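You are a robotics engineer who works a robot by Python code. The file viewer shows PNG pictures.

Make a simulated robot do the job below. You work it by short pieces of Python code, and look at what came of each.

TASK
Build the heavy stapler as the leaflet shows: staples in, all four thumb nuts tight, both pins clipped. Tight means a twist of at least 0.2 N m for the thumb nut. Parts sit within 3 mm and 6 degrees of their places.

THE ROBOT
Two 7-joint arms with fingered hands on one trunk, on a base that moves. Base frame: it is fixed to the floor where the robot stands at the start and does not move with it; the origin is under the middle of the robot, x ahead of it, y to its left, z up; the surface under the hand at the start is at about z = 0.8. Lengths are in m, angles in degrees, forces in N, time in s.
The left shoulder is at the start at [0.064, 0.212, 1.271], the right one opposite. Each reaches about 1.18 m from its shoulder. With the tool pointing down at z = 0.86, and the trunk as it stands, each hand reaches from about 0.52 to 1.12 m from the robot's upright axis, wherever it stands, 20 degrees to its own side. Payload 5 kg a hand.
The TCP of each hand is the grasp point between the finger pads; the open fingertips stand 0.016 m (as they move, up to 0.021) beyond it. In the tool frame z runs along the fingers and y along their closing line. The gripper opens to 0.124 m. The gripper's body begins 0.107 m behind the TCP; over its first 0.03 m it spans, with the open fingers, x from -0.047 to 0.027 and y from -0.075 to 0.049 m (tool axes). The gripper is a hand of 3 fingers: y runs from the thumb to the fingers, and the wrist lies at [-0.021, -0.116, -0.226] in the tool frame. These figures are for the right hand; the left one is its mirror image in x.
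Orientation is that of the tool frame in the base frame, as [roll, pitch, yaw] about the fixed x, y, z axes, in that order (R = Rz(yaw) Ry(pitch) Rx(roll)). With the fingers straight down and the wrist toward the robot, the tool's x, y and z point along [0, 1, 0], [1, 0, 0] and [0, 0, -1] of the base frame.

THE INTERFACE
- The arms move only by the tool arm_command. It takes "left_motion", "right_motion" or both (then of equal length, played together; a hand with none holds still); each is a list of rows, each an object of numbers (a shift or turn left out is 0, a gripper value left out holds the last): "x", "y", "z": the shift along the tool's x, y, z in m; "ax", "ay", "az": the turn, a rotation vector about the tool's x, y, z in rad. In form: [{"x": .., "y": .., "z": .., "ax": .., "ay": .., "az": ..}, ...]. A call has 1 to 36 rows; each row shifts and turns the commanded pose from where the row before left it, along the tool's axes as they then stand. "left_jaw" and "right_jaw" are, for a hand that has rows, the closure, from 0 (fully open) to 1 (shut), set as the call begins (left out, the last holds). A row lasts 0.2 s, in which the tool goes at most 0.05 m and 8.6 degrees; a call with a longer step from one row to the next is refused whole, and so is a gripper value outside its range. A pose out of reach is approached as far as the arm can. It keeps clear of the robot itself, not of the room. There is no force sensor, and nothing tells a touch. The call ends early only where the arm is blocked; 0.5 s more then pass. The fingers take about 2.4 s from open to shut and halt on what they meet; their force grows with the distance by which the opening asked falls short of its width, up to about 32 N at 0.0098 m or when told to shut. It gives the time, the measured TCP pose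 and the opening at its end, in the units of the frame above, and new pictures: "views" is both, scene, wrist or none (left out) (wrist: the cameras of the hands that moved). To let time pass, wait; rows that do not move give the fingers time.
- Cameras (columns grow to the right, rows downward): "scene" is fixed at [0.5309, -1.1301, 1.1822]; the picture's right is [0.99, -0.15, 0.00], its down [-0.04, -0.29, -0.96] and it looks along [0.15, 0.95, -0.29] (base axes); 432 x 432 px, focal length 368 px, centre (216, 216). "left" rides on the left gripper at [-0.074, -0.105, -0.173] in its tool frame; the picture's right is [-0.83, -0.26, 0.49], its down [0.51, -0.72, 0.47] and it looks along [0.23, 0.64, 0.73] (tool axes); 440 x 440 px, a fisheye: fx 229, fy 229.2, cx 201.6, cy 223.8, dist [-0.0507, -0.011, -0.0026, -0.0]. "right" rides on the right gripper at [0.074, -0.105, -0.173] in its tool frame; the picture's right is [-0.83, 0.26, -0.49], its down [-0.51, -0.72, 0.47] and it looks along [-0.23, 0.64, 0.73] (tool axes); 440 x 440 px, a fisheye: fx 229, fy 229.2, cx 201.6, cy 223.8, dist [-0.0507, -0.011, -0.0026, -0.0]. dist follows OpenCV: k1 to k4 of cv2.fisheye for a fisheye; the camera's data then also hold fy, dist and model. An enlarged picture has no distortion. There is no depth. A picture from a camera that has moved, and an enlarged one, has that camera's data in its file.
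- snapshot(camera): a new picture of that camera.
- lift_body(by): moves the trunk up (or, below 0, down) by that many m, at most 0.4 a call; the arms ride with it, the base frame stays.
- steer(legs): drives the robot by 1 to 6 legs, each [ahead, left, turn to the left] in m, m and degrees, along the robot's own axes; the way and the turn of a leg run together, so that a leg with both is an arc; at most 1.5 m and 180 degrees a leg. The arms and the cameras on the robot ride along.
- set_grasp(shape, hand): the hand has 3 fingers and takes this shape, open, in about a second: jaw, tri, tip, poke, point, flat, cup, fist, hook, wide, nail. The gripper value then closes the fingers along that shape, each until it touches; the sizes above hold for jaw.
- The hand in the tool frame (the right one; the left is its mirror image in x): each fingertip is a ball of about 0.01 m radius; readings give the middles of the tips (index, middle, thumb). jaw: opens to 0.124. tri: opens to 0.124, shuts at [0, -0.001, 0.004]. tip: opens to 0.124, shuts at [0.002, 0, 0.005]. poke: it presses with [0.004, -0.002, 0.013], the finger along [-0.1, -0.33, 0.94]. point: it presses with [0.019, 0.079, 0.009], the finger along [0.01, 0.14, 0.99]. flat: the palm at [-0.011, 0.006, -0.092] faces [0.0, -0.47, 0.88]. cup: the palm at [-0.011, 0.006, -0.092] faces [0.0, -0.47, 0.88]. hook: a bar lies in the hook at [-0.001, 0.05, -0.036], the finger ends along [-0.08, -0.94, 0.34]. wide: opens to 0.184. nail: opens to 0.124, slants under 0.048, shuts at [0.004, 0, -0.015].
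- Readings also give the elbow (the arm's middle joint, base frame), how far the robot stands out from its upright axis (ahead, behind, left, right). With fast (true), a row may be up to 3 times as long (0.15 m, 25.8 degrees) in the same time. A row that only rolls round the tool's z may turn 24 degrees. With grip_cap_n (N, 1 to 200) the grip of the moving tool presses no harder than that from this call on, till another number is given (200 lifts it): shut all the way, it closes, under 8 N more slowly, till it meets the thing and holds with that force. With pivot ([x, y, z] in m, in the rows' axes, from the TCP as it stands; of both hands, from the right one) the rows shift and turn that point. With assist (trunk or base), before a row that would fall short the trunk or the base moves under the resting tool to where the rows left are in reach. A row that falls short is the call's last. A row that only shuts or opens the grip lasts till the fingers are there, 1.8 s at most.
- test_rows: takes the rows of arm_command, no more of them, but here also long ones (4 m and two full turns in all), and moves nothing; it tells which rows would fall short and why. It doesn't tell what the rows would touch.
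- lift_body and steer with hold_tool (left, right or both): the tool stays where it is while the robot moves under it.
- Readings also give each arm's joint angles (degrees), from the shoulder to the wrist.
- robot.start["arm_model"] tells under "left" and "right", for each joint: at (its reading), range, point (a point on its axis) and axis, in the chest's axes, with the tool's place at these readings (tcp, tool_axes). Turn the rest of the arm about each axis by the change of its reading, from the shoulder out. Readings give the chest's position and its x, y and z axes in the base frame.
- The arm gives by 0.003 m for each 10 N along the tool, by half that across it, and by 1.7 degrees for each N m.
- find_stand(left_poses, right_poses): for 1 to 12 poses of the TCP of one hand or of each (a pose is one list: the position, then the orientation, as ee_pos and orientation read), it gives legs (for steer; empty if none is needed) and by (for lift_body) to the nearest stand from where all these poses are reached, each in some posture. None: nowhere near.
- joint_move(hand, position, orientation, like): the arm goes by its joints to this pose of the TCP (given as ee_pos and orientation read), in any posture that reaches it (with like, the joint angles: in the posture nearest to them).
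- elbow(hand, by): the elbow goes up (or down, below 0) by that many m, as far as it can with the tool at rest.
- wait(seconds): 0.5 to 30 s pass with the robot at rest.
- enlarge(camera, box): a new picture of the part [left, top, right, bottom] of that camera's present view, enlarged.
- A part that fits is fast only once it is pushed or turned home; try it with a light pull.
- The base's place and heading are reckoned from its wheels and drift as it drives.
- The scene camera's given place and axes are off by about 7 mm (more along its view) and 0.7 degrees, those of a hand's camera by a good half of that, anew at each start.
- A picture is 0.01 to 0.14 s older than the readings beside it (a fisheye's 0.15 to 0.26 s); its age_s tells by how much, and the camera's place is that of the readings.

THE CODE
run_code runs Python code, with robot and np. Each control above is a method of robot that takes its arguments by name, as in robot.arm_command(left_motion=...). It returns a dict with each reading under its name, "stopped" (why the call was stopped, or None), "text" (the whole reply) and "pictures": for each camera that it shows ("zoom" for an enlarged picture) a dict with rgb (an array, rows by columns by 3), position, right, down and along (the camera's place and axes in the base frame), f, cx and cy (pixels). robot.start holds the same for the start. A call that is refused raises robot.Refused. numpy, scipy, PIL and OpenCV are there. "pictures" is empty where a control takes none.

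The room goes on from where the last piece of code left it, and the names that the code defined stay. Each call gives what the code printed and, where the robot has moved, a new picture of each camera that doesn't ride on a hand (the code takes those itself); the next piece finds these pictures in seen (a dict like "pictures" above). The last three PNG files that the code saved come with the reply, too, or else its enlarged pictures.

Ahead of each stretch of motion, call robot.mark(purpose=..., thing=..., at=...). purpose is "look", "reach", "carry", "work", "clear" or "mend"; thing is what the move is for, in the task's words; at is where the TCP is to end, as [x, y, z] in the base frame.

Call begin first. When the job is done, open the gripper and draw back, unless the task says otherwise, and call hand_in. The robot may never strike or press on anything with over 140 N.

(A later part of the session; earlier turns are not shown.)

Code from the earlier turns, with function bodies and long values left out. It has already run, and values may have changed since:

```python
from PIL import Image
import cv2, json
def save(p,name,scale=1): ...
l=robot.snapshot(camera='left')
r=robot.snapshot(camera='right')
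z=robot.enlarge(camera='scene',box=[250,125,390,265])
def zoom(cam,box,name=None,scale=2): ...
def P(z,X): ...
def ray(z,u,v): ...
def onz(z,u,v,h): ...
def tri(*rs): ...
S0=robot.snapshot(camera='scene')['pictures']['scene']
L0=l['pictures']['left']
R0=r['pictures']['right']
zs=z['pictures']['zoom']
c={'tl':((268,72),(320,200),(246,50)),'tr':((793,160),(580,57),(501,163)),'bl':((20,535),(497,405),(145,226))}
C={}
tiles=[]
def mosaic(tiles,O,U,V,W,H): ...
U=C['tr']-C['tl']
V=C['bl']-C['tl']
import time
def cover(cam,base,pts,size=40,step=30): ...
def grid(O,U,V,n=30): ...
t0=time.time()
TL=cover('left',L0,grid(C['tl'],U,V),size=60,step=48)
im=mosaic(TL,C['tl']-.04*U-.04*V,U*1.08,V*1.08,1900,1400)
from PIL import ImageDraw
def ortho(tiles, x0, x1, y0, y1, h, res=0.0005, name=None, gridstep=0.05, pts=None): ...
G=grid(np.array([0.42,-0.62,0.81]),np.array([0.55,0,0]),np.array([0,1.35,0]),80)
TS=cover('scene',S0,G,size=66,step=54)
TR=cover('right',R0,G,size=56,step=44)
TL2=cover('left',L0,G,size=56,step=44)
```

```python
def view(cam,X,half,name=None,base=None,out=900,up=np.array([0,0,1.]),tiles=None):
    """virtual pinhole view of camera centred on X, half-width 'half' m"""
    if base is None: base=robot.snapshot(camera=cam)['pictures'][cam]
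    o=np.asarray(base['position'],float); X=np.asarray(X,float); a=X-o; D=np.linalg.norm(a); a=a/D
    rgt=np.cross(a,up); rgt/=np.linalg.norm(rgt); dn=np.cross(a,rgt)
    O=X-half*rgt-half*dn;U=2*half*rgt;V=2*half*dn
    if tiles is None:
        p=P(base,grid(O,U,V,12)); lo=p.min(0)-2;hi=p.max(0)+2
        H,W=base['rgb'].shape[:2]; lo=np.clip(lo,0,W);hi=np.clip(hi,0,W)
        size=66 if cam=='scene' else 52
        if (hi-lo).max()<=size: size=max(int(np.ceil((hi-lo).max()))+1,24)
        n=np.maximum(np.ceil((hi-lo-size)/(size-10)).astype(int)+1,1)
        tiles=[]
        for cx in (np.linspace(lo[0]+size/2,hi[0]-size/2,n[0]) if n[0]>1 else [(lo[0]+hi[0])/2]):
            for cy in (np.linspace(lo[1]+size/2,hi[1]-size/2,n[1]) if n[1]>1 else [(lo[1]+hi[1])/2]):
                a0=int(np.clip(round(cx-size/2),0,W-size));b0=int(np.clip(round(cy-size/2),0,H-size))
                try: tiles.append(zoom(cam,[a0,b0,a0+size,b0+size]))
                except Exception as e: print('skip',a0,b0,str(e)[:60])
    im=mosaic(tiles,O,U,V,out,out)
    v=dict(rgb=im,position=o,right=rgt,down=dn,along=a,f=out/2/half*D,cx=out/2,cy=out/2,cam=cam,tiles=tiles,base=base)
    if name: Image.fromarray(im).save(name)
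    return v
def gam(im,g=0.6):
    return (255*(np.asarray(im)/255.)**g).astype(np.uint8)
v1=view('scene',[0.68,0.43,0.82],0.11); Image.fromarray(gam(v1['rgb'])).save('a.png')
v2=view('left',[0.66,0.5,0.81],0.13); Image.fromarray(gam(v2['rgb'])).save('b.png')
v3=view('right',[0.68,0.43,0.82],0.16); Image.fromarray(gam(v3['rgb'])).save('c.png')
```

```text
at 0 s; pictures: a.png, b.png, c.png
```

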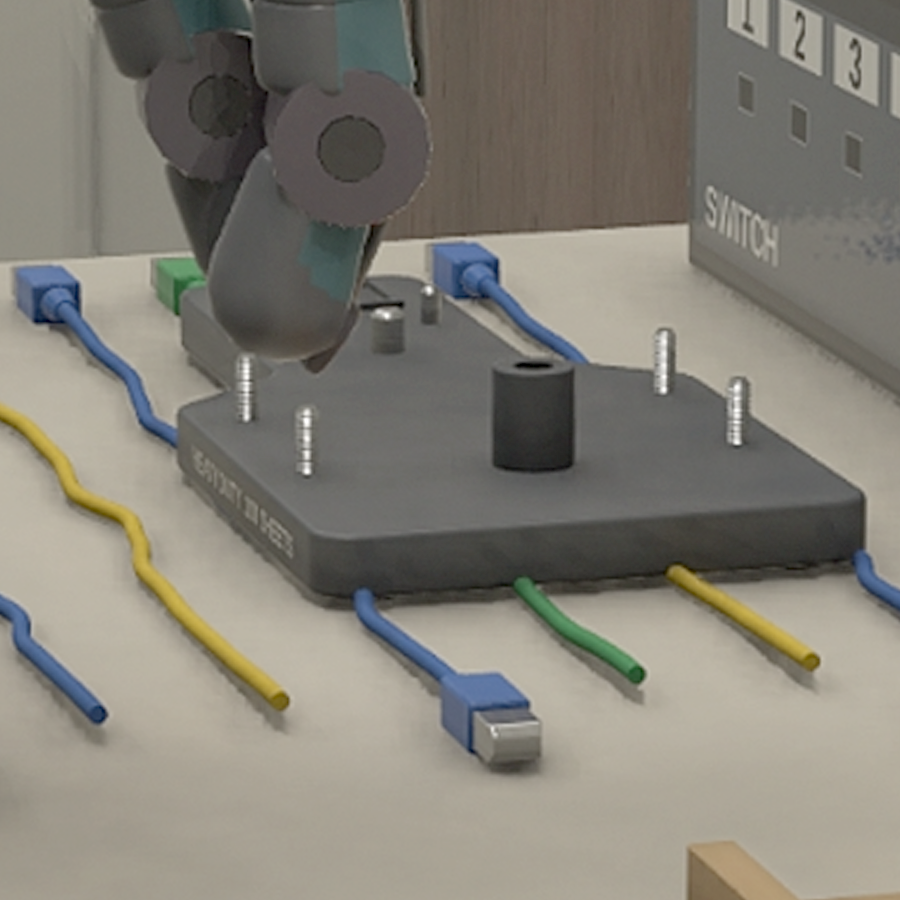

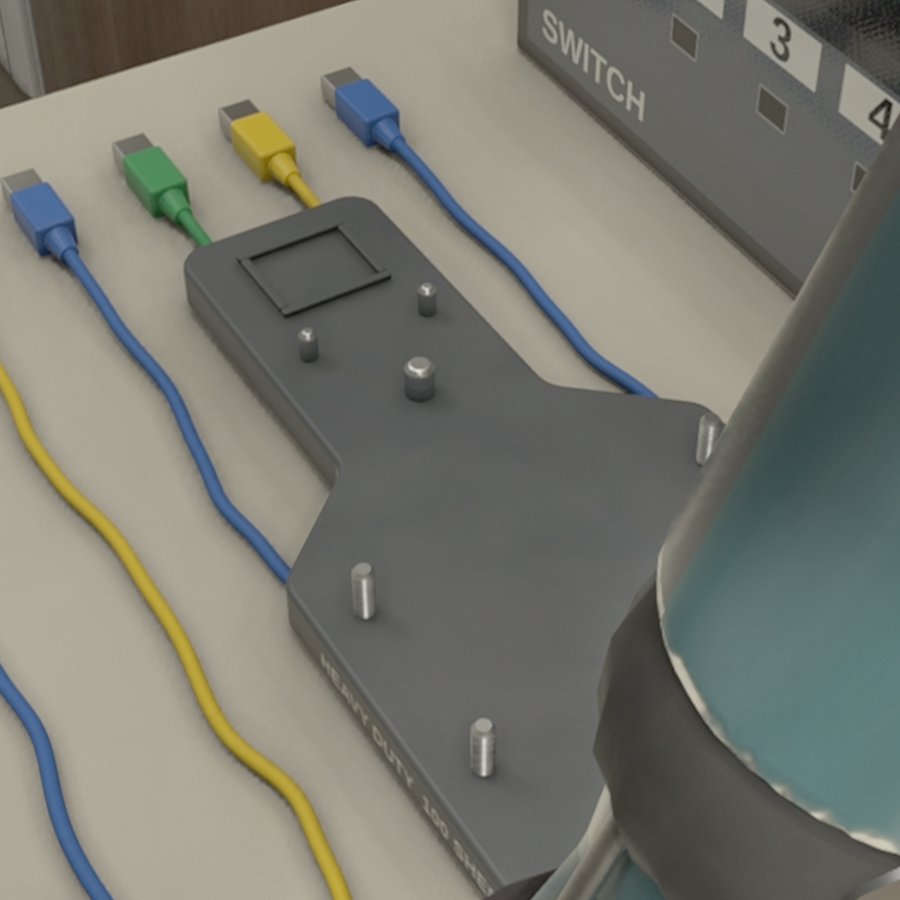

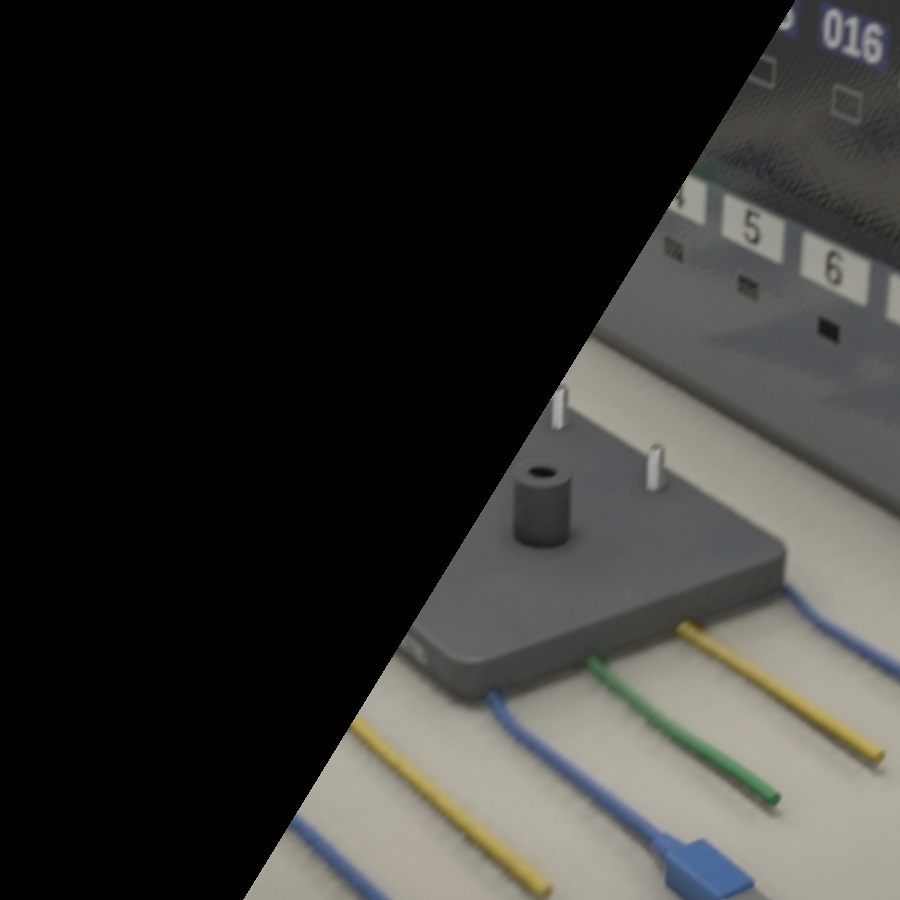

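```python
v1=view('scene',[0.47,-0.319,1.13],0.17,out=1000); Image.fromarray(gam(v1['rgb'])).save('a.png')
v2=view('scene',[0.68,-0.48,0.83],0.17,out=1400); Image.fromarray(gam(v2['rgb'],.7)).save('b.png')
v3=view('left',[0.82,-0.14,0.82],0.17,out=1400); Image.fromarray(gam(v3['rgb'],.7)).save('c.png')
```

```text
at 0 s; pictures: a.png, b.png, c.png
```

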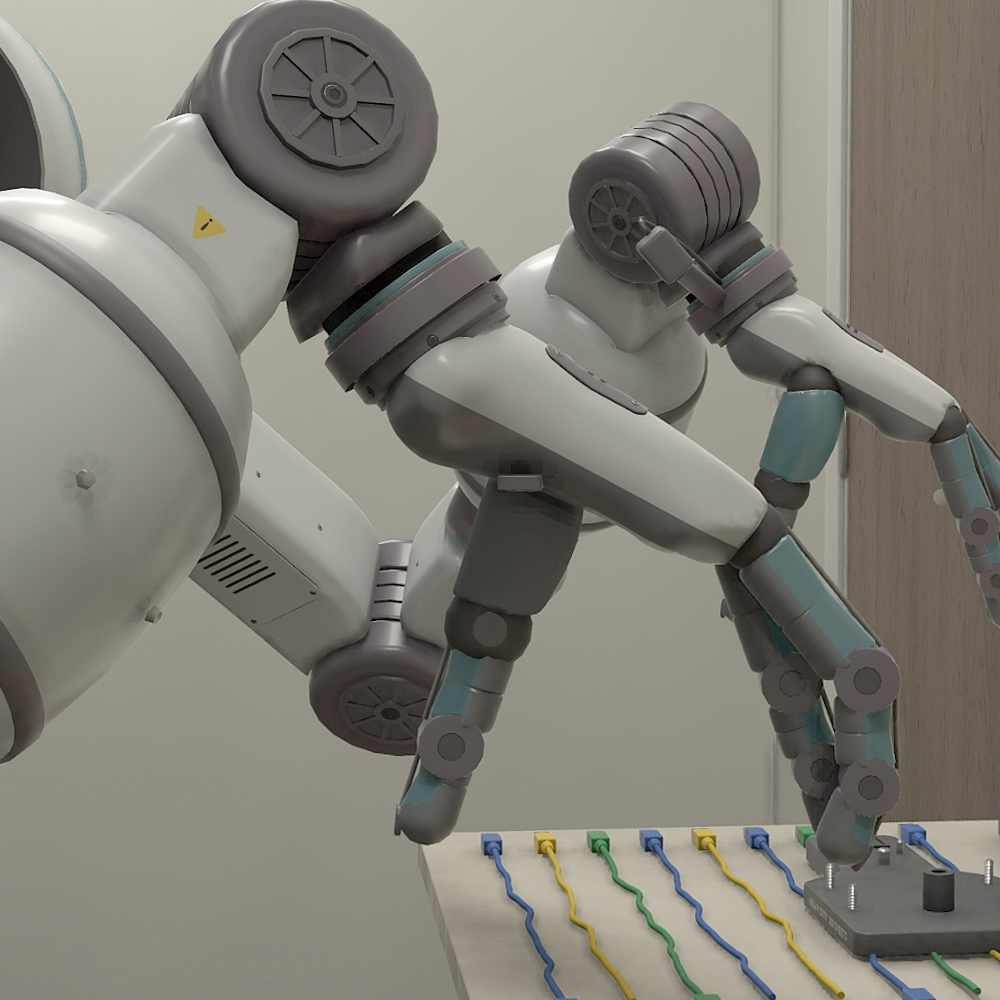

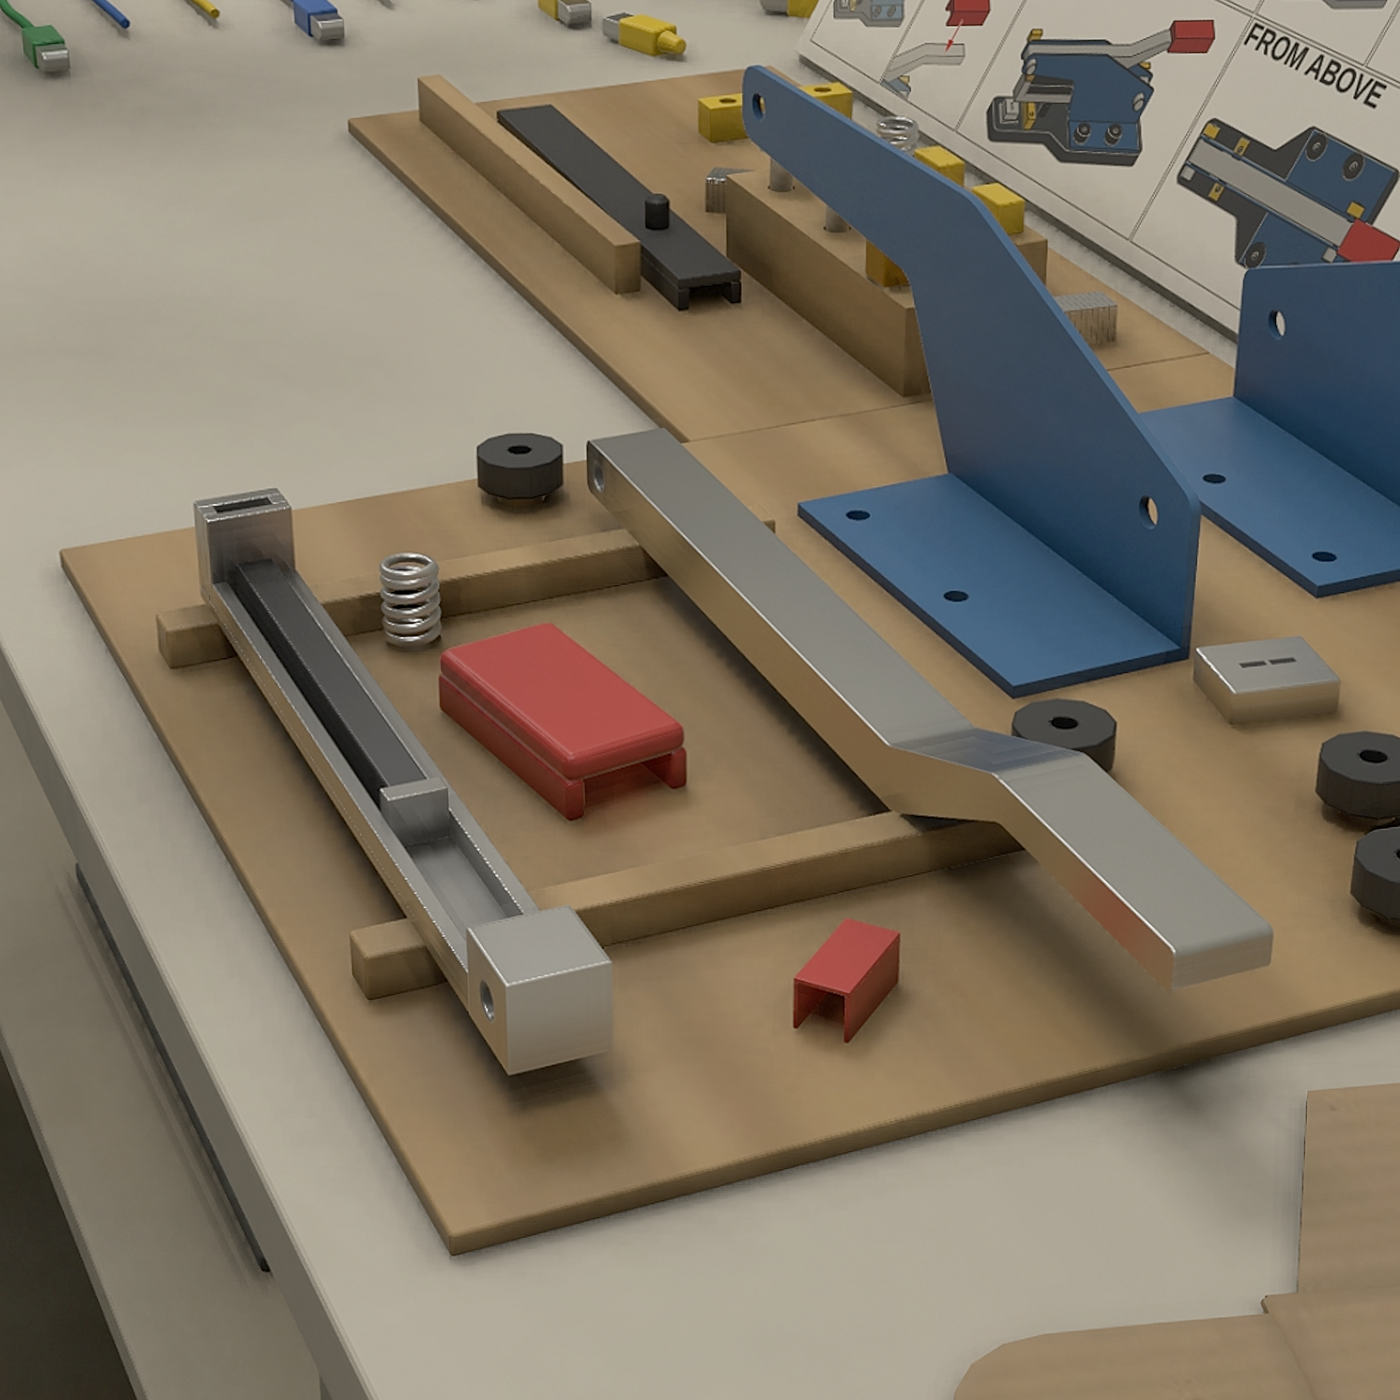

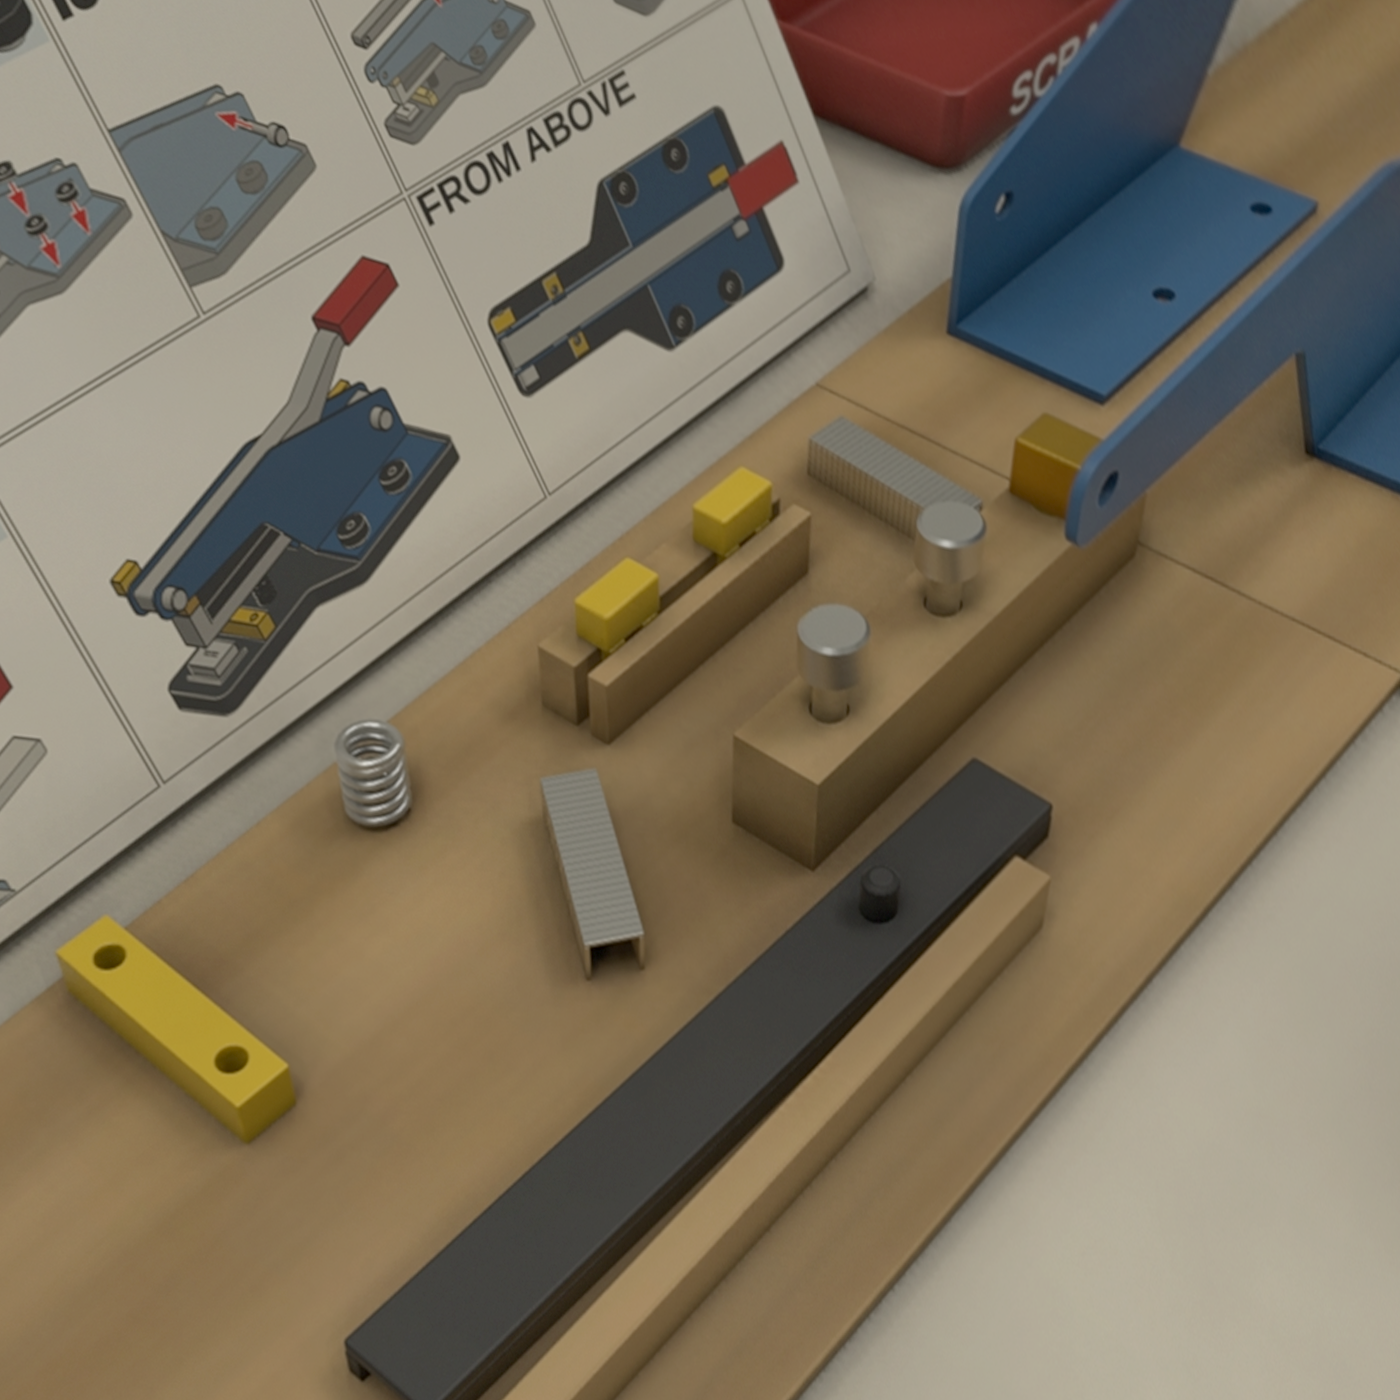

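```python
from scipy.spatial.transform import Rotation as Rot
from scipy.optimize import least_squares
def RPY(o): return Rot.from_euler('xyz',o,degrees=True).as_matrix()
def toRPY(R): return Rot.from_matrix(R).as_euler('xyz',degrees=True)
ST=robot.start
print(ST['text'])
for h,pc in (('left',L0),('right',R0)):
    p=np.array(ST[h+'_ee_pos']);R=RPY(ST[h+'_orientation'])
    Rc=np.c_[pc['right'],pc['down'],pc['along']]
    print(h,p,ST[h+'_orientation'],R.T@(np.array(pc['position'])-p)); print(R.T@Rc)
    for i in range(3):
        q=robot.snapshot(camera=h); print(q['pictures'][h]['position'],q['pictures'][h]['along'],q['text'][:300])
t=robot.test_rows(left_motion=[dict(x=0.0)])
print(t)
```

```text
t: 0.0
left_ee_pos: [0.6272, 0.1791, 1.0366]
left_orientation: [-179.9, 0.0, 90.0]
left_gripper_width: 0.1238
left_shape: jaw
left_fingertips: [[-0.0089, 0.0707, 0.0036], [0.0165, 0.0722, 0.0051], [0.0002, -0.0717, 0.0015]]
left_joint angles: [60.9, 35.5, -25.3, 131.1, 33.7, -110.0, 43.3]
left_elbow: [0.3274, 0.4778, 0.9698]
right_ee_pos: [0.5098, -0.3191, 1.0196]
right_orientation: [-179.9, 0.0, 90.0]
right_gripper_width: 0.1236
right_shape: jaw
right_fingertips: [[0.0088, 0.0713, 0.0044], [-0.0161, 0.0716, 0.0048], [-0.0004, -0.0726, 0.0017]]
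right_joint angles: [31.9, 50.0, 5.4, 143.8, 46.5, -101.5, 36.5]
right_elbow: [0.1379, -0.5814, 0.9716]
trunk travel left (down, up): [-0.463, 0.101]
robot x, y, heading: [0.0013, -0.0018, -0.0]
stands out: [0.723, 0.26, 0.567, 0.677]
chest position: [0.0465, 0.0001, 1.2788]
chest axes: [[0.9108, 0.0, -0.4128], [0.0, 1.0, 0.0], [0.4128, 0.0, 0.9108]]
left [0.6272 0.1791 1.0366] [-179.9, 0.0, 90.0] [-0.0736 -0.1047 -0.1747]
[[-0.8303  0.5069  0.2317]
 [-0.2612 -0.7213  0.6415]
 [ 0.4923  0.4721  0.7313]]
[0.5228 0.1055 1.2115] [ 0.6402  0.2317 -0.7324] taken
[0.5228 0.1055 1.2115] [ 0.6402  0.2317 -0.7324] taken
[0.5228 0.1055 1.2115] [ 0.6402  0.2317 -0.7324] taken
right [ 0.5098 -0.3191  1.0196] [-179.9, 0.0, 90.0] [ 0.0731 -0.1048 -0.1722]
[[-0.8292 -0.5078 -0.2333]
 [ 0.2611 -0.7212  0.6417]
 [-0.4942  0.4713  0.7306]]
[ 0.4053 -0.246   1.192 ] [ 0.6404 -0.2333 -0.7317] taken
[ 0.4053 -0.246   1.192 ] [ 0.6404 -0.2333 -0.7317] taken
[ 0.4053 -0.246   1.192 ] [ 0.6404 -0.2333 -0.7317] taken
{'stopped': None, 'text': 'every row is in reach\nleft fingertips at the last pose, as now bent (base frame): [[0.698, 0.169, 1.033], [0.699, 0.194, 1.032], [0.555, 0.178, 1.035]]', 'every row is in reach': '', 'left fingertips at the last pose, as now bent (base frame)': [[0.698, 0.169, 1.033], [0.699, 0.194, 1.032], [0.555, 0.178, 1.035]], 'pictures': {}}
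at 0 s; pictures: scene
```

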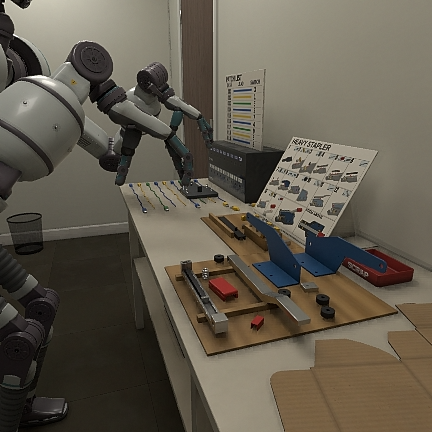

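```python
import pickle, copy
STN=[]   # stations
def camR(p): return np.c_[p['right'],p['down'],p['along']].astype(float)
def orth(R):
    u,_,vt=np.linalg.svd(R); return u@vt
HE={'left':np.zeros(6),'right':np.zeros(6),'scene':np.zeros(6)}
def apply6(R,p,v): return R@Rot.from_rotvec(v[:3]).as_matrix(), p+R@v[3:]
def newstation(cam,base):
    s=dict(cam=cam,base=base,R0=orth(camR(base)),p0=np.array(base['position'],float),d=np.zeros(6),obs={},tiles=[])
    return s
def spose(s):
    R,p=apply6(s['R0'],s['p0'],s['d']); return apply6(R,p,HE[s['cam']])
def fixp(pic,s):
    R,p=spose(s); q=dict(pic); q.update(position=p,right=R[:,0],down=R[:,1],along=R[:,2]); return q
def ftiles(s,T=None): return [fixp(t,s) for t in (s['tiles'] if T is None else T)]
sL=newstation('left',L0); sL['tiles']=TL+TL2
sR=newstation('right',R0); sR['tiles']=cover('right',R0,grid(C['tl'],U,V),size=52,step=42)+TR
sS=newstation('scene',S0); sS['tiles']=tiles+TS
STN=[sS,sL,sR]
LO=C['tl']-.04*U-.04*V;LU=U*1.08;LV=V*1.08;LW,LH=1140,820
def mosaicb(tiles,O,U,V,W,H):
    # only tiles that see the patch; prefers sharp tiles
    G=grid(O,U,V,14);T=[]
    for t in tiles:
        p=P(t,G);h,w=t['rgb'].shape[:2]
        front=((G-t['position'])@t['along'])>0.01
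        if (front&(p[:,0]>-60)&(p[:,0]<w+60)&(p[:,1]>-60)&(p[:,1]<h+60)).any(): T.append(t)
    return mosaic(T,O,U,V,W,H)
def gray(im): return cv2.cvtColor(im,cv2.COLOR_RGB2GRAY)
ims=[gray(mosaicb(ftiles(s),LO,LU,LV,LW,LH)) for s in STN]
REF=ims[1]
pts=cv2.goodFeaturesToTrack(cv2.GaussianBlur(REF,(0,0),2),140,0.05,45,blockSize=15).reshape(-1,2)
pts=np.array([p for p in pts if 70<p[0]<LW-70 and 45<p[1]<LH-65]).astype(int)
print(len(pts))
sift=cv2.SIFT_create(3000); kR,dR=sift.detectAndCompute(REF,None)
def subpix(res):
    _,mx,_,(x,y)=cv2.minMaxLoc(res)
    if not(0<x<res.shape[1]-1 and 0<y<res.shape[0]-1): return None,0
    dx=(res[y,x-1]-res[y,x+1])/(2*(res[y,x-1]-2*res[y,x]+res[y,x+1])); dy=(res[y-1,x]-res[y+1,x])/(2*(res[y-1,x]-2*res[y,x]+res[y+1,x]))
    return np.array([x+dx,y+dy]),mx
def addobs(s,key,X):
    R,p=spose(s); d=R.T@(X-p); s['obs'][key]=d/np.linalg.norm(d)
def matchleaf(s,im=None,geom=None):
    O,U_,V_=geom
    if im is None: im=gray(mosaicb(ftiles(s),O,U_,V_,LW,LH))
    k,d=sift.detectAndCompute(im,None)
    if d is None or len(k)<10: return 0
    m=[a for a,b in cv2.BFMatcher().knnMatch(dR,d,k=2) if a.distance<.8*b.distance and np.linalg.norm(np.subtract(kR[a.queryIdx].pt,k[a.trainIdx].pt))<70]
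    if len(m)<12: return 0
    Hm,inl=cv2.findHomography(np.float32([kR[a.queryIdx].pt for a in m]),np.float32([k[a.trainIdx].pt for a in m]),cv2.RANSAC,2.5)
    if Hm is None or inl.sum()<10: return 0
    w=cv2.warpPerspective(im,Hm,(LW,LH),flags=cv2.WARP_INVERSE_MAP|cv2.INTER_CUBIC)
    A=cv2.GaussianBlur(REF,(0,0),1.2);B=cv2.GaussianBlur(w,(0,0),1.0);n=0;r=24;sr=6
    for i,(x,y) in enumerate(pts):
        res=cv2.matchTemplate(B[y-r-sr:y+r+sr+1,x-r-sr:x+r+sr+1],A[y-r:y+r+1,x-r:x+r+1],cv2.TM_CCOEFF_NORMED)
        q,mx=subpix(res)
        if q is None or mx<0.88: continue
        q=np.array([x,y])+q-sr; q=Hm@np.r_[q,1];q=q[:2]/q[2]
        addobs(s,('L',i),O+(q[0]+.5)/LW*U_+(q[1]+.5)/LH*V_);n+=1
    return n
for s,im in zip(STN,ims): print(s['cam'],matchleaf(s,im,(LO,LU,LV)))
# sharper orthos for hand-picked table points
A=[ortho(ftiles(s),0.62,0.93,-0.47,0.13,0.803,0.0004,None,0) for s in STN]
I=Image.new('RGB',(A[0].width,A[0].height*3))
for i,a in enumerate(A): I.paste(a,(0,i*a.height))
print(A[0].size); I.save('a.png')
```

```text
115
scene 114
left 115
right 115
(1500, 775)
at 0 s; pictures: none, as the robot has not moved
```

View /workdir/runs/start0/a.png

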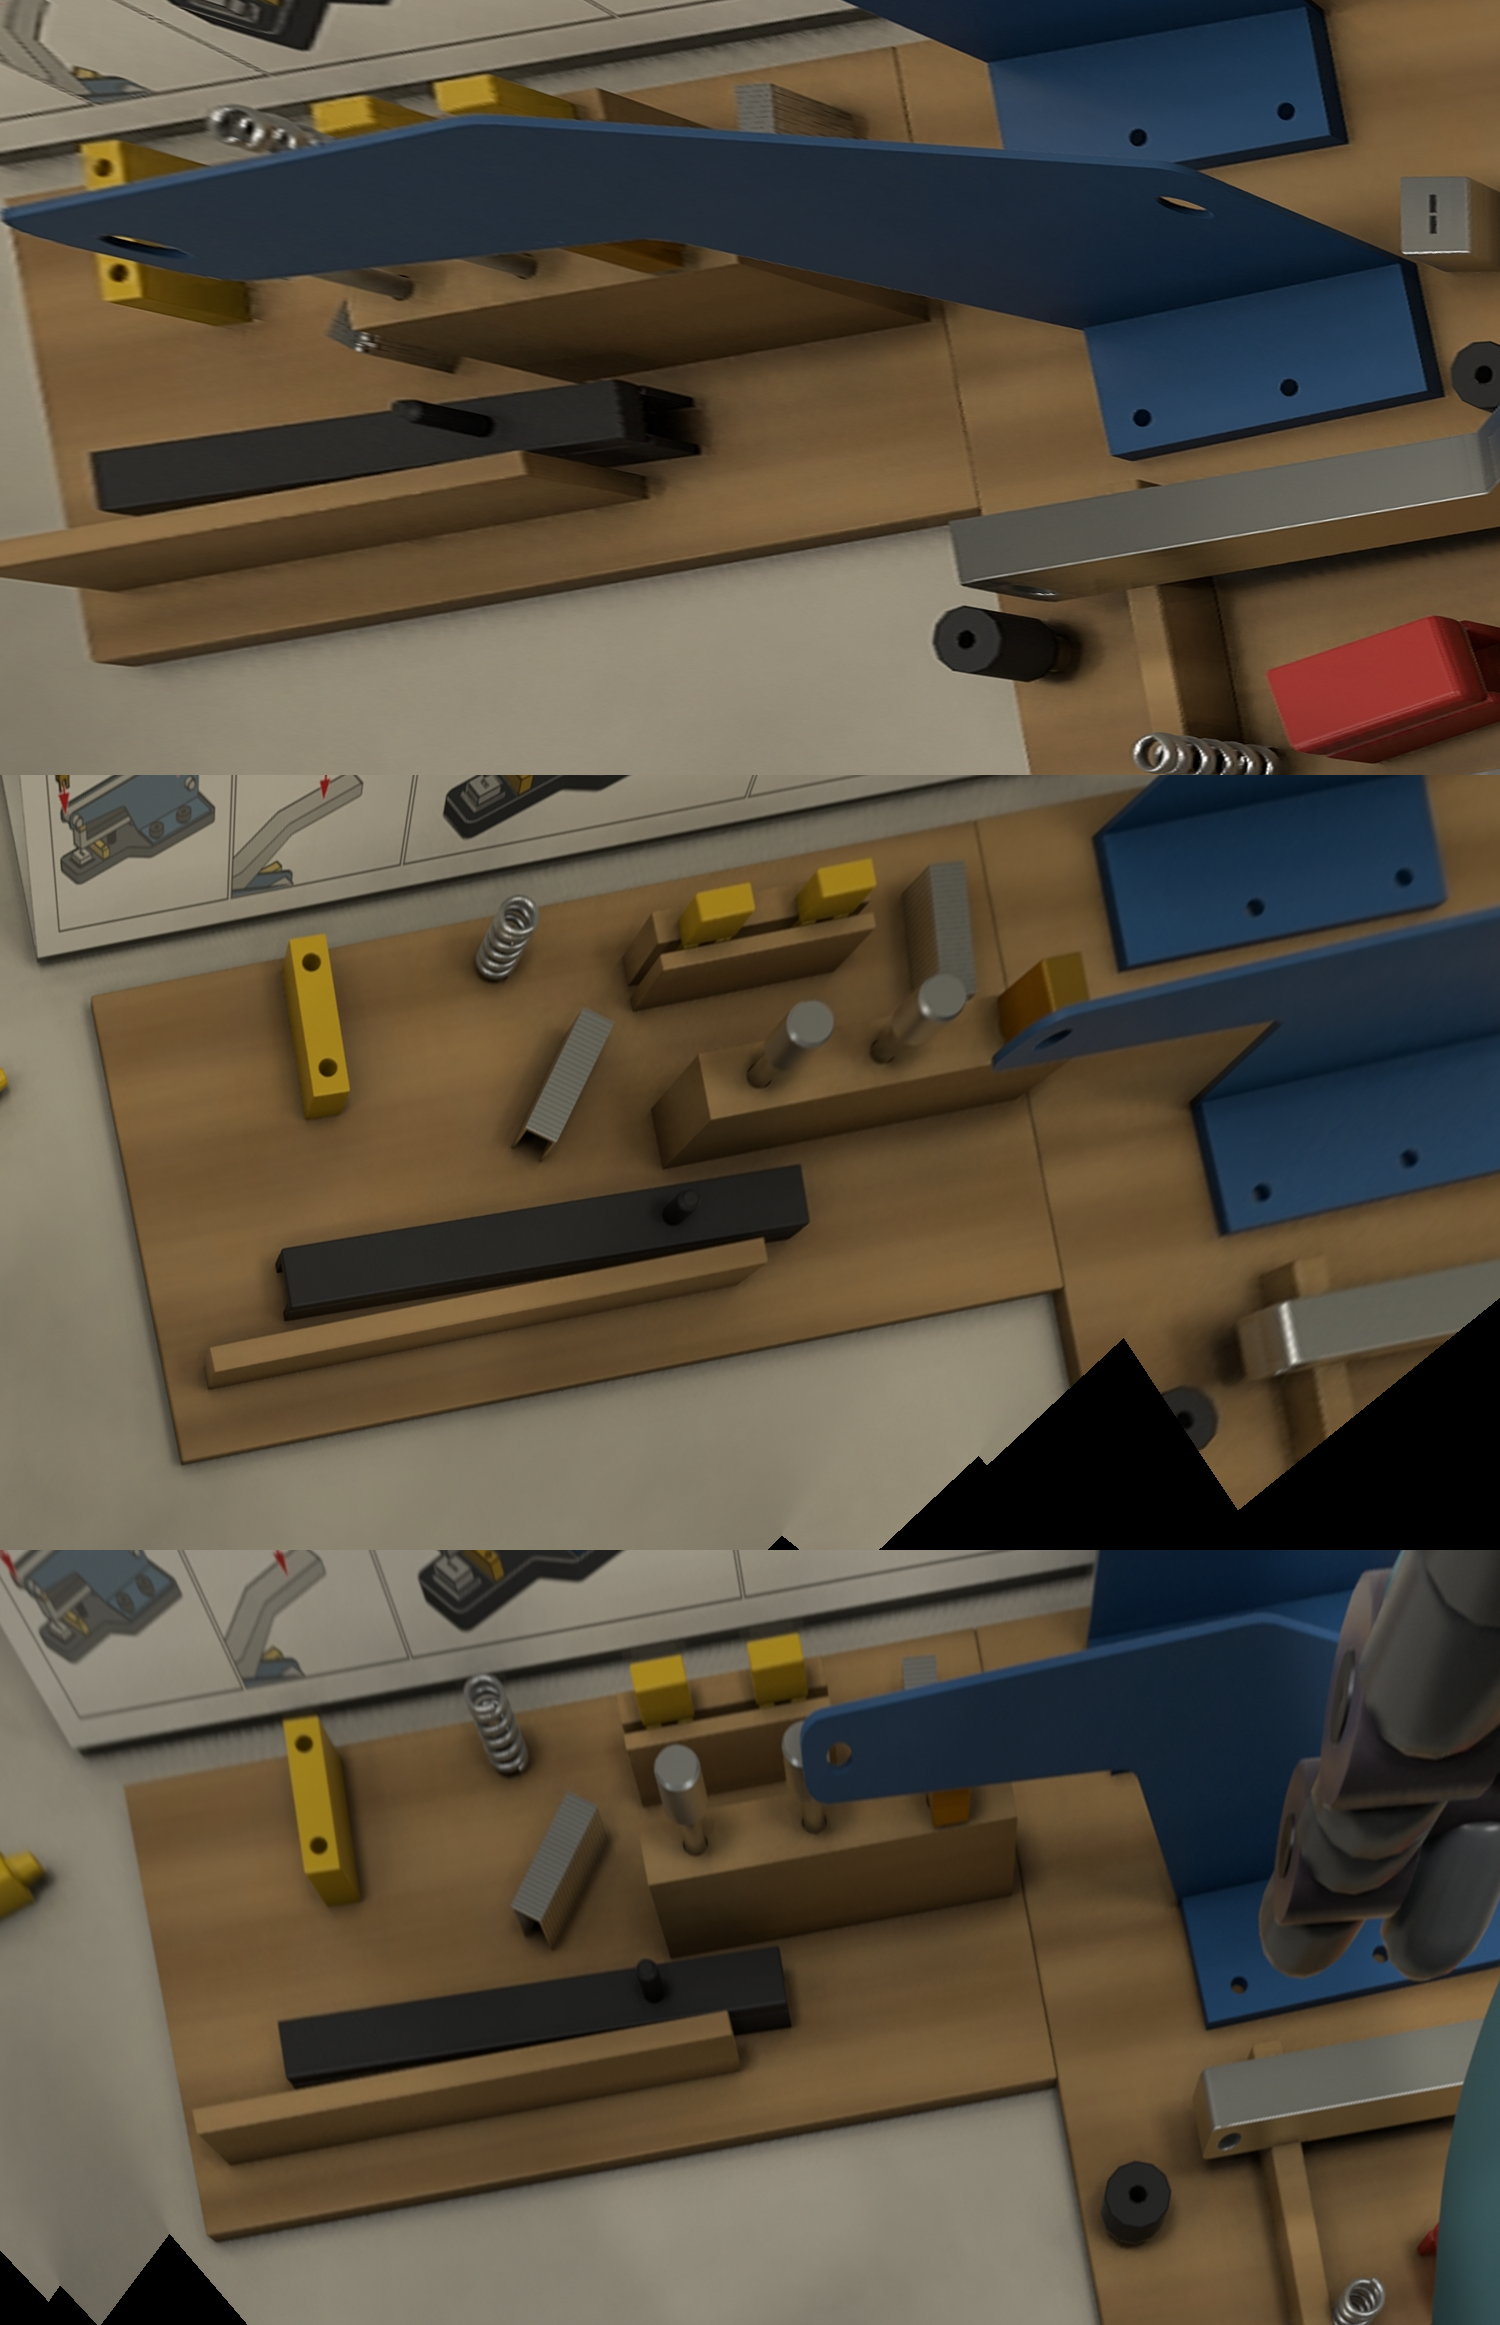

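```python
def opt(u,v,i): return np.array([0.93-(v-775*i)*0.0004,0.13-u*0.0004,0.803])
man=[dict(yf=(101,168),yn=(118,273),a1=(1142,417),a2=(1289,387),b2=(1138,137),b1=(1286,111),c1=(92,660),cj=(978,508),n1=(966,638)),
dict(yf=(311,962),yn=(327,1068),a1=(1262,1192),a2=(1409,1158),b2=(1256,907),b1=(1404,877),c1=(181,1462),c2=(92,996),cj=(1061,1288),n1=(1186,1419)),
dict(yf=(304,1743),yn=(318,1845),a1=(1239,1985),a2=(1380,1954),c1=(210,2235),c2=(125,1786),cj=(1057,2079),n1=(1137,2193))]
for i,m in enumerate(man):
    for k,(u,v) in m.items(): addobs(STN[i],('M',k),opt(u,v,i))
MAP={}
from scipy.sparse import lil_matrix
def sray(s,k):
    R,p=spose(s); return p,R@s['obs'][k]
def BA(verbose=True,stations=None):
    S=stations or STN
    cnt={}
    for s in S:
        for k in s['obs']: cnt.setdefault(k,[]).append(s)
    keys=[k for k in cnt if len(cnt[k])>=2]; ki={k:i for i,k in enumerate(keys)}
    X0=np.array([MAP[k] if k in MAP else tri(*[sray(s,k) for s in cnt[k]])[0] for k in keys])
    cams=['scene','left','right'];ns=len(S)
    Lk=np.array([ki[k] for k in keys if k[0]=='L']); Luv=np.array([np.r_[pts[k[1]]/1000.,1] for k in keys if k[0]=='L'])
    c=X0[Lk].mean(0); n=np.linalg.svd(X0[Lk]-c)[2][2]; e=np.linalg.svd(X0[Lk]-c)[2][:2]
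    x0=np.r_[np.concatenate([HE[c_] for c_ in cams]),np.concatenate([s['d'] for s in S]),np.zeros(3),X0.ravel()]
    o=18+6*ns+3
    OB=[]
    for s in S:
        ks=[k for k in s['obs'] if k in ki]; D=np.array([s['obs'][k] for k in ks]).reshape(-1,3)
        a=np.cross(D,[0,1,0]);a/=np.linalg.norm(a,axis=1)[:,None];b=np.cross(D,a)
        sg=np.array([(0.0003 if k[0]=='L' else 0.0006) for k in ks])*(0.6 if s['cam']=='scene' else 1)
        OB.append((np.array([ki[k] for k in ks],int),a,b,sg))
    def res(x):
        X=x[o:].reshape(-1,3);r=[]
        for j,s in enumerate(S):
            ci=cams.index(s['cam']);R,p=apply6(s['R0'],s['p0'],x[18+6*j:24+6*j]);R,p=apply6(R,p,x[6*ci:6*ci+6])
            idx,a,b,sg=OB[j];d=(X[idx]-p)@R;d/=np.linalg.norm(d,axis=1)[:,None]
            r+= [(d*a).sum(1)/sg,(d*b).sum(1)/sg]
        for j,s in enumerate(S):
            r.append(x[18+6*j:24+6*j]/(np.array([1e-5]*6) if s['cam']=='scene' else np.array([.0015]*3+[.0009]*3)))
        r.append(x[:6]/np.array([.008]*3+[.005,.005,.009]));r.append(x[6:12]/np.array([.005]*3+[.003]*3));r.append(x[12:18]/np.array([.005]*3+[.003]*3))
        pl=x[o-3:o];q=X[Lk]-c; r.append((q@n+pl[0]+pl[1]*(q@e[0])+pl[2]*(q@e[1]))/0.00005)
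        return np.concatenate(r)
    m=len(res(x0));J=lil_matrix((m,len(x0)),dtype=int);row=0
    for j,s in enumerate(S):
        ci=cams.index(s['cam']);idx=OB[j][0]
        for rep in range(2):
            J[row:row+len(idx),6*ci:6*ci+6]=1;J[row:row+len(idx),18+6*j:24+6*j]=1
            for t_ in range(3): J[row+np.arange(len(idx)),o+3*idx+t_]=1
            row+=len(idx)
    for j in range(6*ns): J[row+j,18+j]=1
    row+=6*ns
    for j in range(18): J[row+j,j]=1
    row+=18
    J[row:,o-3:o]=1
    for t_ in range(3): J[row+np.arange(len(Lk)),o+3*Lk+t_]=1
    from scipy.optimize._numdiff import approx_derivative, group_columns
    J=J.tocsr();grp=group_columns(J);x=x0.copy();nobs=sum(2*len(b[0]) for b in OB)
    for it in range(8):
        r=res(x);Jm=approx_derivative(res,x,sparsity=(J,grp),abs_step=1e-7,method='2-point').tocsr()
        w=np.ones(m);w[:nobs]=1/(1+(r[:nobs]/2.5)**2)if it>1 else 1
        Hh=(Jm.T@Jm.multiply(w[:,None])).toarray();dx=np.linalg.solve(Hh,-Jm.T@(w*r));x+=dx
    cov=np.sqrt(np.diag(np.linalg.inv(Hh)))
    for i,c_ in enumerate(cams): HE[c_]=x[6*i:6*i+6].copy()
    for j,s in enumerate(S): s['d']=x[18+6*j:24+6*j].copy()
    for k in keys: MAP[k]=x[o+3*ki[k]:o+3*ki[k]+3].copy()
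    r=res(x)
    if verbose:
        for i,c_ in enumerate(cams): print(c_,'deg',np.degrees(HE[c_][:3]).round(2),'mm',(HE[c_][3:]*1000).round(1),'+-',np.degrees(cov[6*i:6*i+3]).round(2),(cov[6*i+3:6*i+6]*1000).round(1))
        row=0
        for j,s in enumerate(S):
            n_=2*len(OB[j][0]);print(j,s['cam'],n_//2,'rms',np.sqrt(np.mean(r[row:row+n_]**2)).round(2),'max',np.abs(r[row:row+n_]).max().round(1),np.degrees(s['d'][:3]).round(2),(s['d'][3:]*1000).round(1));row+=n_
BA()
for k in MAP:
    if k[0]=='M': print(k,MAP[k])
```

```text
scene deg [-0.18 -0.46 -0.27] mm [ 2.6  1.  -5.7] +- [0.16 0.16 0.19] [3.3 3.5 6.8]
left deg [0.12 0.06 0.42] mm [ 4.9 -0.4  4.9] +- [0.19 0.18 0.17] [2.6 2.3 2.3]
right deg [ 0.27 -0.2  -0.06] mm [-1.1 -2.7 -7.2] +- [0.19 0.18 0.17] [2.2 2.2 2.1]
0 scene 123 rms 0.27 max 2.9 [-0. -0. -0.] [ 0.  0. -0.]
1 left 125 rms 0.26 max 1.9 [0.01 0.   0.04] [ 0.4 -0.   0.4]
2 right 123 rms 0.27 max 1.9 [ 0.02 -0.02 -0.01] [-0.1 -0.2 -0.6]
('M', 'yf') [0.834  0.008  0.8241]
('M', 'yn') [0.7947 0.0023 0.8238]
('M', 'a1') [ 0.7512 -0.3571  0.8131]
('M', 'a2') [ 0.7637 -0.413   0.8129]
('M', 'b2') [ 0.8596 -0.355   0.8135]
('M', 'b1') [ 0.8706 -0.4114  0.8134]
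('M', 'c1') [0.6537 0.0558 0.8081]
('M', 'cj') [ 0.7173 -0.2853  0.8087]
('M', 'n1') [ 0.6609 -0.3151  0.824 ]
('M', 'c2') [0.8333 0.0893 0.8097]
at 0 s; pictures: none, as the robot has not moved
```

```python
AM=robot.start['arm_model']
def fk(h,q,st=None,full=False):
    st=st or ST; m=AM[h]; R=np.eye(3);t=np.zeros(3);PT=[];AX=[]
    for a,p,q0,qi in zip(m['axis'],m['point'],m['at'],q):
        a=np.array(a)/np.linalg.norm(a);p=np.array(p)
        PT.append(R@p+t);AX.append(R@a)
        Ri=Rot.from_rotvec(a*np.radians(qi-q0)).as_matrix(); t=R@(p-Ri@p)+t; R=R@Ri
    Cx=np.array(st['chest axes']).T;c=np.array(st['chest position'])
    pos=Cx@(R@np.array(m['tcp'])+t)+c; Rt=Cx@R@np.array(m['tool_axes']).T
    if full: return pos,Rt,np.array(PT)@Cx.T+c,np.array(AX)@Cx.T
    return pos,Rt
def ik(h,p,R,q0=None,st=None,margin=3):
    st=st or ST; rg=np.array(AM[h]['range'],float);lo=rg[:,0]+margin;hi=rg[:,1]-margin
    q0=np.clip(np.array(st[h+'_joint angles'] if q0 is None else q0,float),lo+.01,hi-.01)
    mid=(lo+hi)/2;hw=(hi-lo)/2
    def f(q):
        pp,RR=fk(h,q,st); return np.r_[(pp-p)*1000,Rot.from_matrix(orth(RR)@R.T).as_rotvec()*200,(q-q0)*0.004,((q-mid)/hw)**5*0.6]
    s=least_squares(f,q0,bounds=(lo,hi),max_nfev=60); r=s.fun
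    return s.x,np.linalg.norm(r[:3]),np.degrees(np.linalg.norm(r[3:6])/200)
for h in ('left','right'): print(fk(h,ST[h+'_joint angles'])[0],toRPY(orth(fk(h,ST[h+'_joint angles'])[1])))
def Rz(a): return Rot.from_euler('z',a,degrees=True).as_matrix()
def Rx(a): return Rot.from_euler('x',a,degrees=True).as_matrix()
def Ry(a): return Rot.from_euler('y',a,degrees=True).as_matrix()
RD=np.array([[0,1,0],[1,0,0],[0,0,-1.]]).T
def down(yaw): return Rz(yaw)@RD     # yaw = azimuth of tool y (thumb->fingers)
for h,p in (('right',[0.575,-0.11,0.84]),('right',[0.52,-0.2,0.84]),('left',[0.575,-0.11,0.84]),('left',[0.52,-0.2,0.84]),('left',[0.68,0.43,0.82]),('right',[0.85,-0.4,0.86]),('left',[0.82,0,0.82]),('right',[0.82,0,0.82])):
    out=[]
    for sgn in (1,-1):
        q=None
        for y in range(0,sgn*200,sgn*15):
            q,e,a=ik(h,np.array(p),down(y),q)
            if e>1 or a>1: break
            out.append(y)
    print(h,p,(min(out),max(out)) if out else None)
```

```text
[0.6278 0.1789 1.0371] [179.9772   0.034   90.0319]
[ 0.5108 -0.3195  1.0195] [-179.9773   -0.0429   90.0015]
right [0.575, -0.11, 0.84] (-75, 195)
right [0.52, -0.2, 0.84] (-75, 195)
left [0.575, -0.11, 0.84] (-195, 60)
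left [0.52, -0.2, 0.84] (-195, 60)
left [0.68, 0.43, 0.82] (-195, 120)
right [0.85, -0.4, 0.86] (-165, 120)
left [0.82, 0, 0.82] (-165, 135)
right [0.82, 0, 0.82] (-75, 165)
at 0 s; pictures: none, as the robot has not moved
```

```python
CUR={'scene':sS,'left':sL,'right':sR}
def cur(cam):
    b=robot.snapshot(camera=cam)['pictures'][cam]; s=CUR[cam]
    if cam=='scene': s['base']=b; return s
    if np.abs(np.array(b['position'])-s['p0']).max()>1e-6 or np.abs(orth(camR(b))-s['R0']).max()>1e-6:
        s=newstation(cam,b);CUR[cam]=s
    s['base']=b
    return s
def gettiles(s,G,sz=None):
    cam=s['cam'];base=fixp(s['base'],s);H,W=base['rgb'].shape[:2]
    p=P(base,G); ok=(p[:,0]>2)&(p[:,0]<W-2)&(p[:,1]>2)&(p[:,1]<H-2)&(((G-base['position'])@base['along'])>0)
    if cam!='scene': ok&=np.hypot(p[:,0]-base['cx'],p[:,1]-base['cy'])<235
    p=p[ok]
    if len(p)==0: return []
    lo=p.min(0)-2;hi=p.max(0)+2; size=sz or (66 if cam=='scene' else 54)
    if (hi-lo).max()<=size: size=max(int(np.ceil((hi-lo).max()))+1,30)
    n=np.maximum(np.ceil((hi-lo-size)/(size-8)).astype(int)+1,1);T=[]
    for cx in (np.linspace(lo[0]+size/2,hi[0]-size/2,n[0]) if n[0]>1 else [(lo[0]+hi[0])/2]):
        for cy in (np.linspace(lo[1]+size/2,hi[1]-size/2,n[1]) if n[1]>1 else [(lo[1]+hi[1])/2]):
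            if not ((np.abs(p[:,0]-cx)<size/2+1)&(np.abs(p[:,1]-cy)<size/2+1)).any(): continue
            a0=int(np.clip(round(cx-size/2),0,W-size));b0=int(np.clip(round(cy-size/2),0,H-size))
            try: T.append(zoom(cam,[a0,b0,a0+size,b0+size]))
            except Exception as e: pass
    return T
def V(cam,X,half,out=640,up=(0,0,1.),s=None,T=None,g=0.65):
    if s is None: s=cur(cam)
    R,o=spose(s); X=np.asarray(X,float); a=X-o; D=np.linalg.norm(a); a=a/D
    rgt=np.cross(a,up); rgt/=np.linalg.norm(rgt); dn=np.cross(a,rgt)
    O=X-half*rgt-half*dn;U_=2*half*rgt;V_=2*half*dn
    if T is None: T=gettiles(s,grid(O,U_,V_,24))
    im=gam(mosaicb(ftiles(s,T),O,U_,V_,out,out),g)
    return dict(rgb=im,position=o,right=rgt,down=dn,along=a,f=out/2/half*D,cx=out/2,cy=out/2,cam=cam,s=s,T=T)
def show(vs,name='a.png',lines=None,pts=None,ticks=True,cols=None):
    n=len(vs);cols=cols or min(n,3);rows=(n+cols-1)//cols;w=vs[0]['rgb'].shape[1]
    I=Image.new('RGB',(w*cols,w*rows))
    for i,v in enumerate(vs):
        im=np.ascontiguousarray(v['rgb'].copy())
        for L in (lines or []):
            col=(0,255,0)
            if isinstance(L,tuple): L,col=L
            p=P(v,L)-.5
            cv2.polylines(im,[np.round(np.clip(p,-9000,9000)*16).astype(np.int32)],False,col,1,cv2.LINE_AA,4)
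        if pts is not None:
            for p in P(v,pts)-.5:
                cv2.circle(im,tuple(int(x) for x in np.round(np.clip(p,-9000,9000)*16)),40,(255,0,255),1,cv2.LINE_AA,4)
        J=Image.fromarray(im);d=ImageDraw.Draw(J)
        d.text((4,w-14),v.get('cam',''),fill=(255,255,0))
        I.paste(J,((i%cols)*w,(i//cols)*w))
    I.save(name)
    global SH; SH=(vs,cols,w)
def pr(u,v,sh=None):
    vs,cols,w=sh or SH; i=int(u//w)+cols*int(v//w); return ray(vs[i],u%w,v%w)
def pz(u,v,h,sh=None):
    o,d=pr(u,v,sh); return o+d*(h-o[2])/d[2]
def pt(*uv): return tri(*[pr(*x) for x in uv])
vs=[V('scene',[0.68,0.45,0.825],0.10,900),V('left',[0.665,0.48,0.825],0.13,900)]
show(vs)
```

```text
at 0 s; pictures: a.png
```

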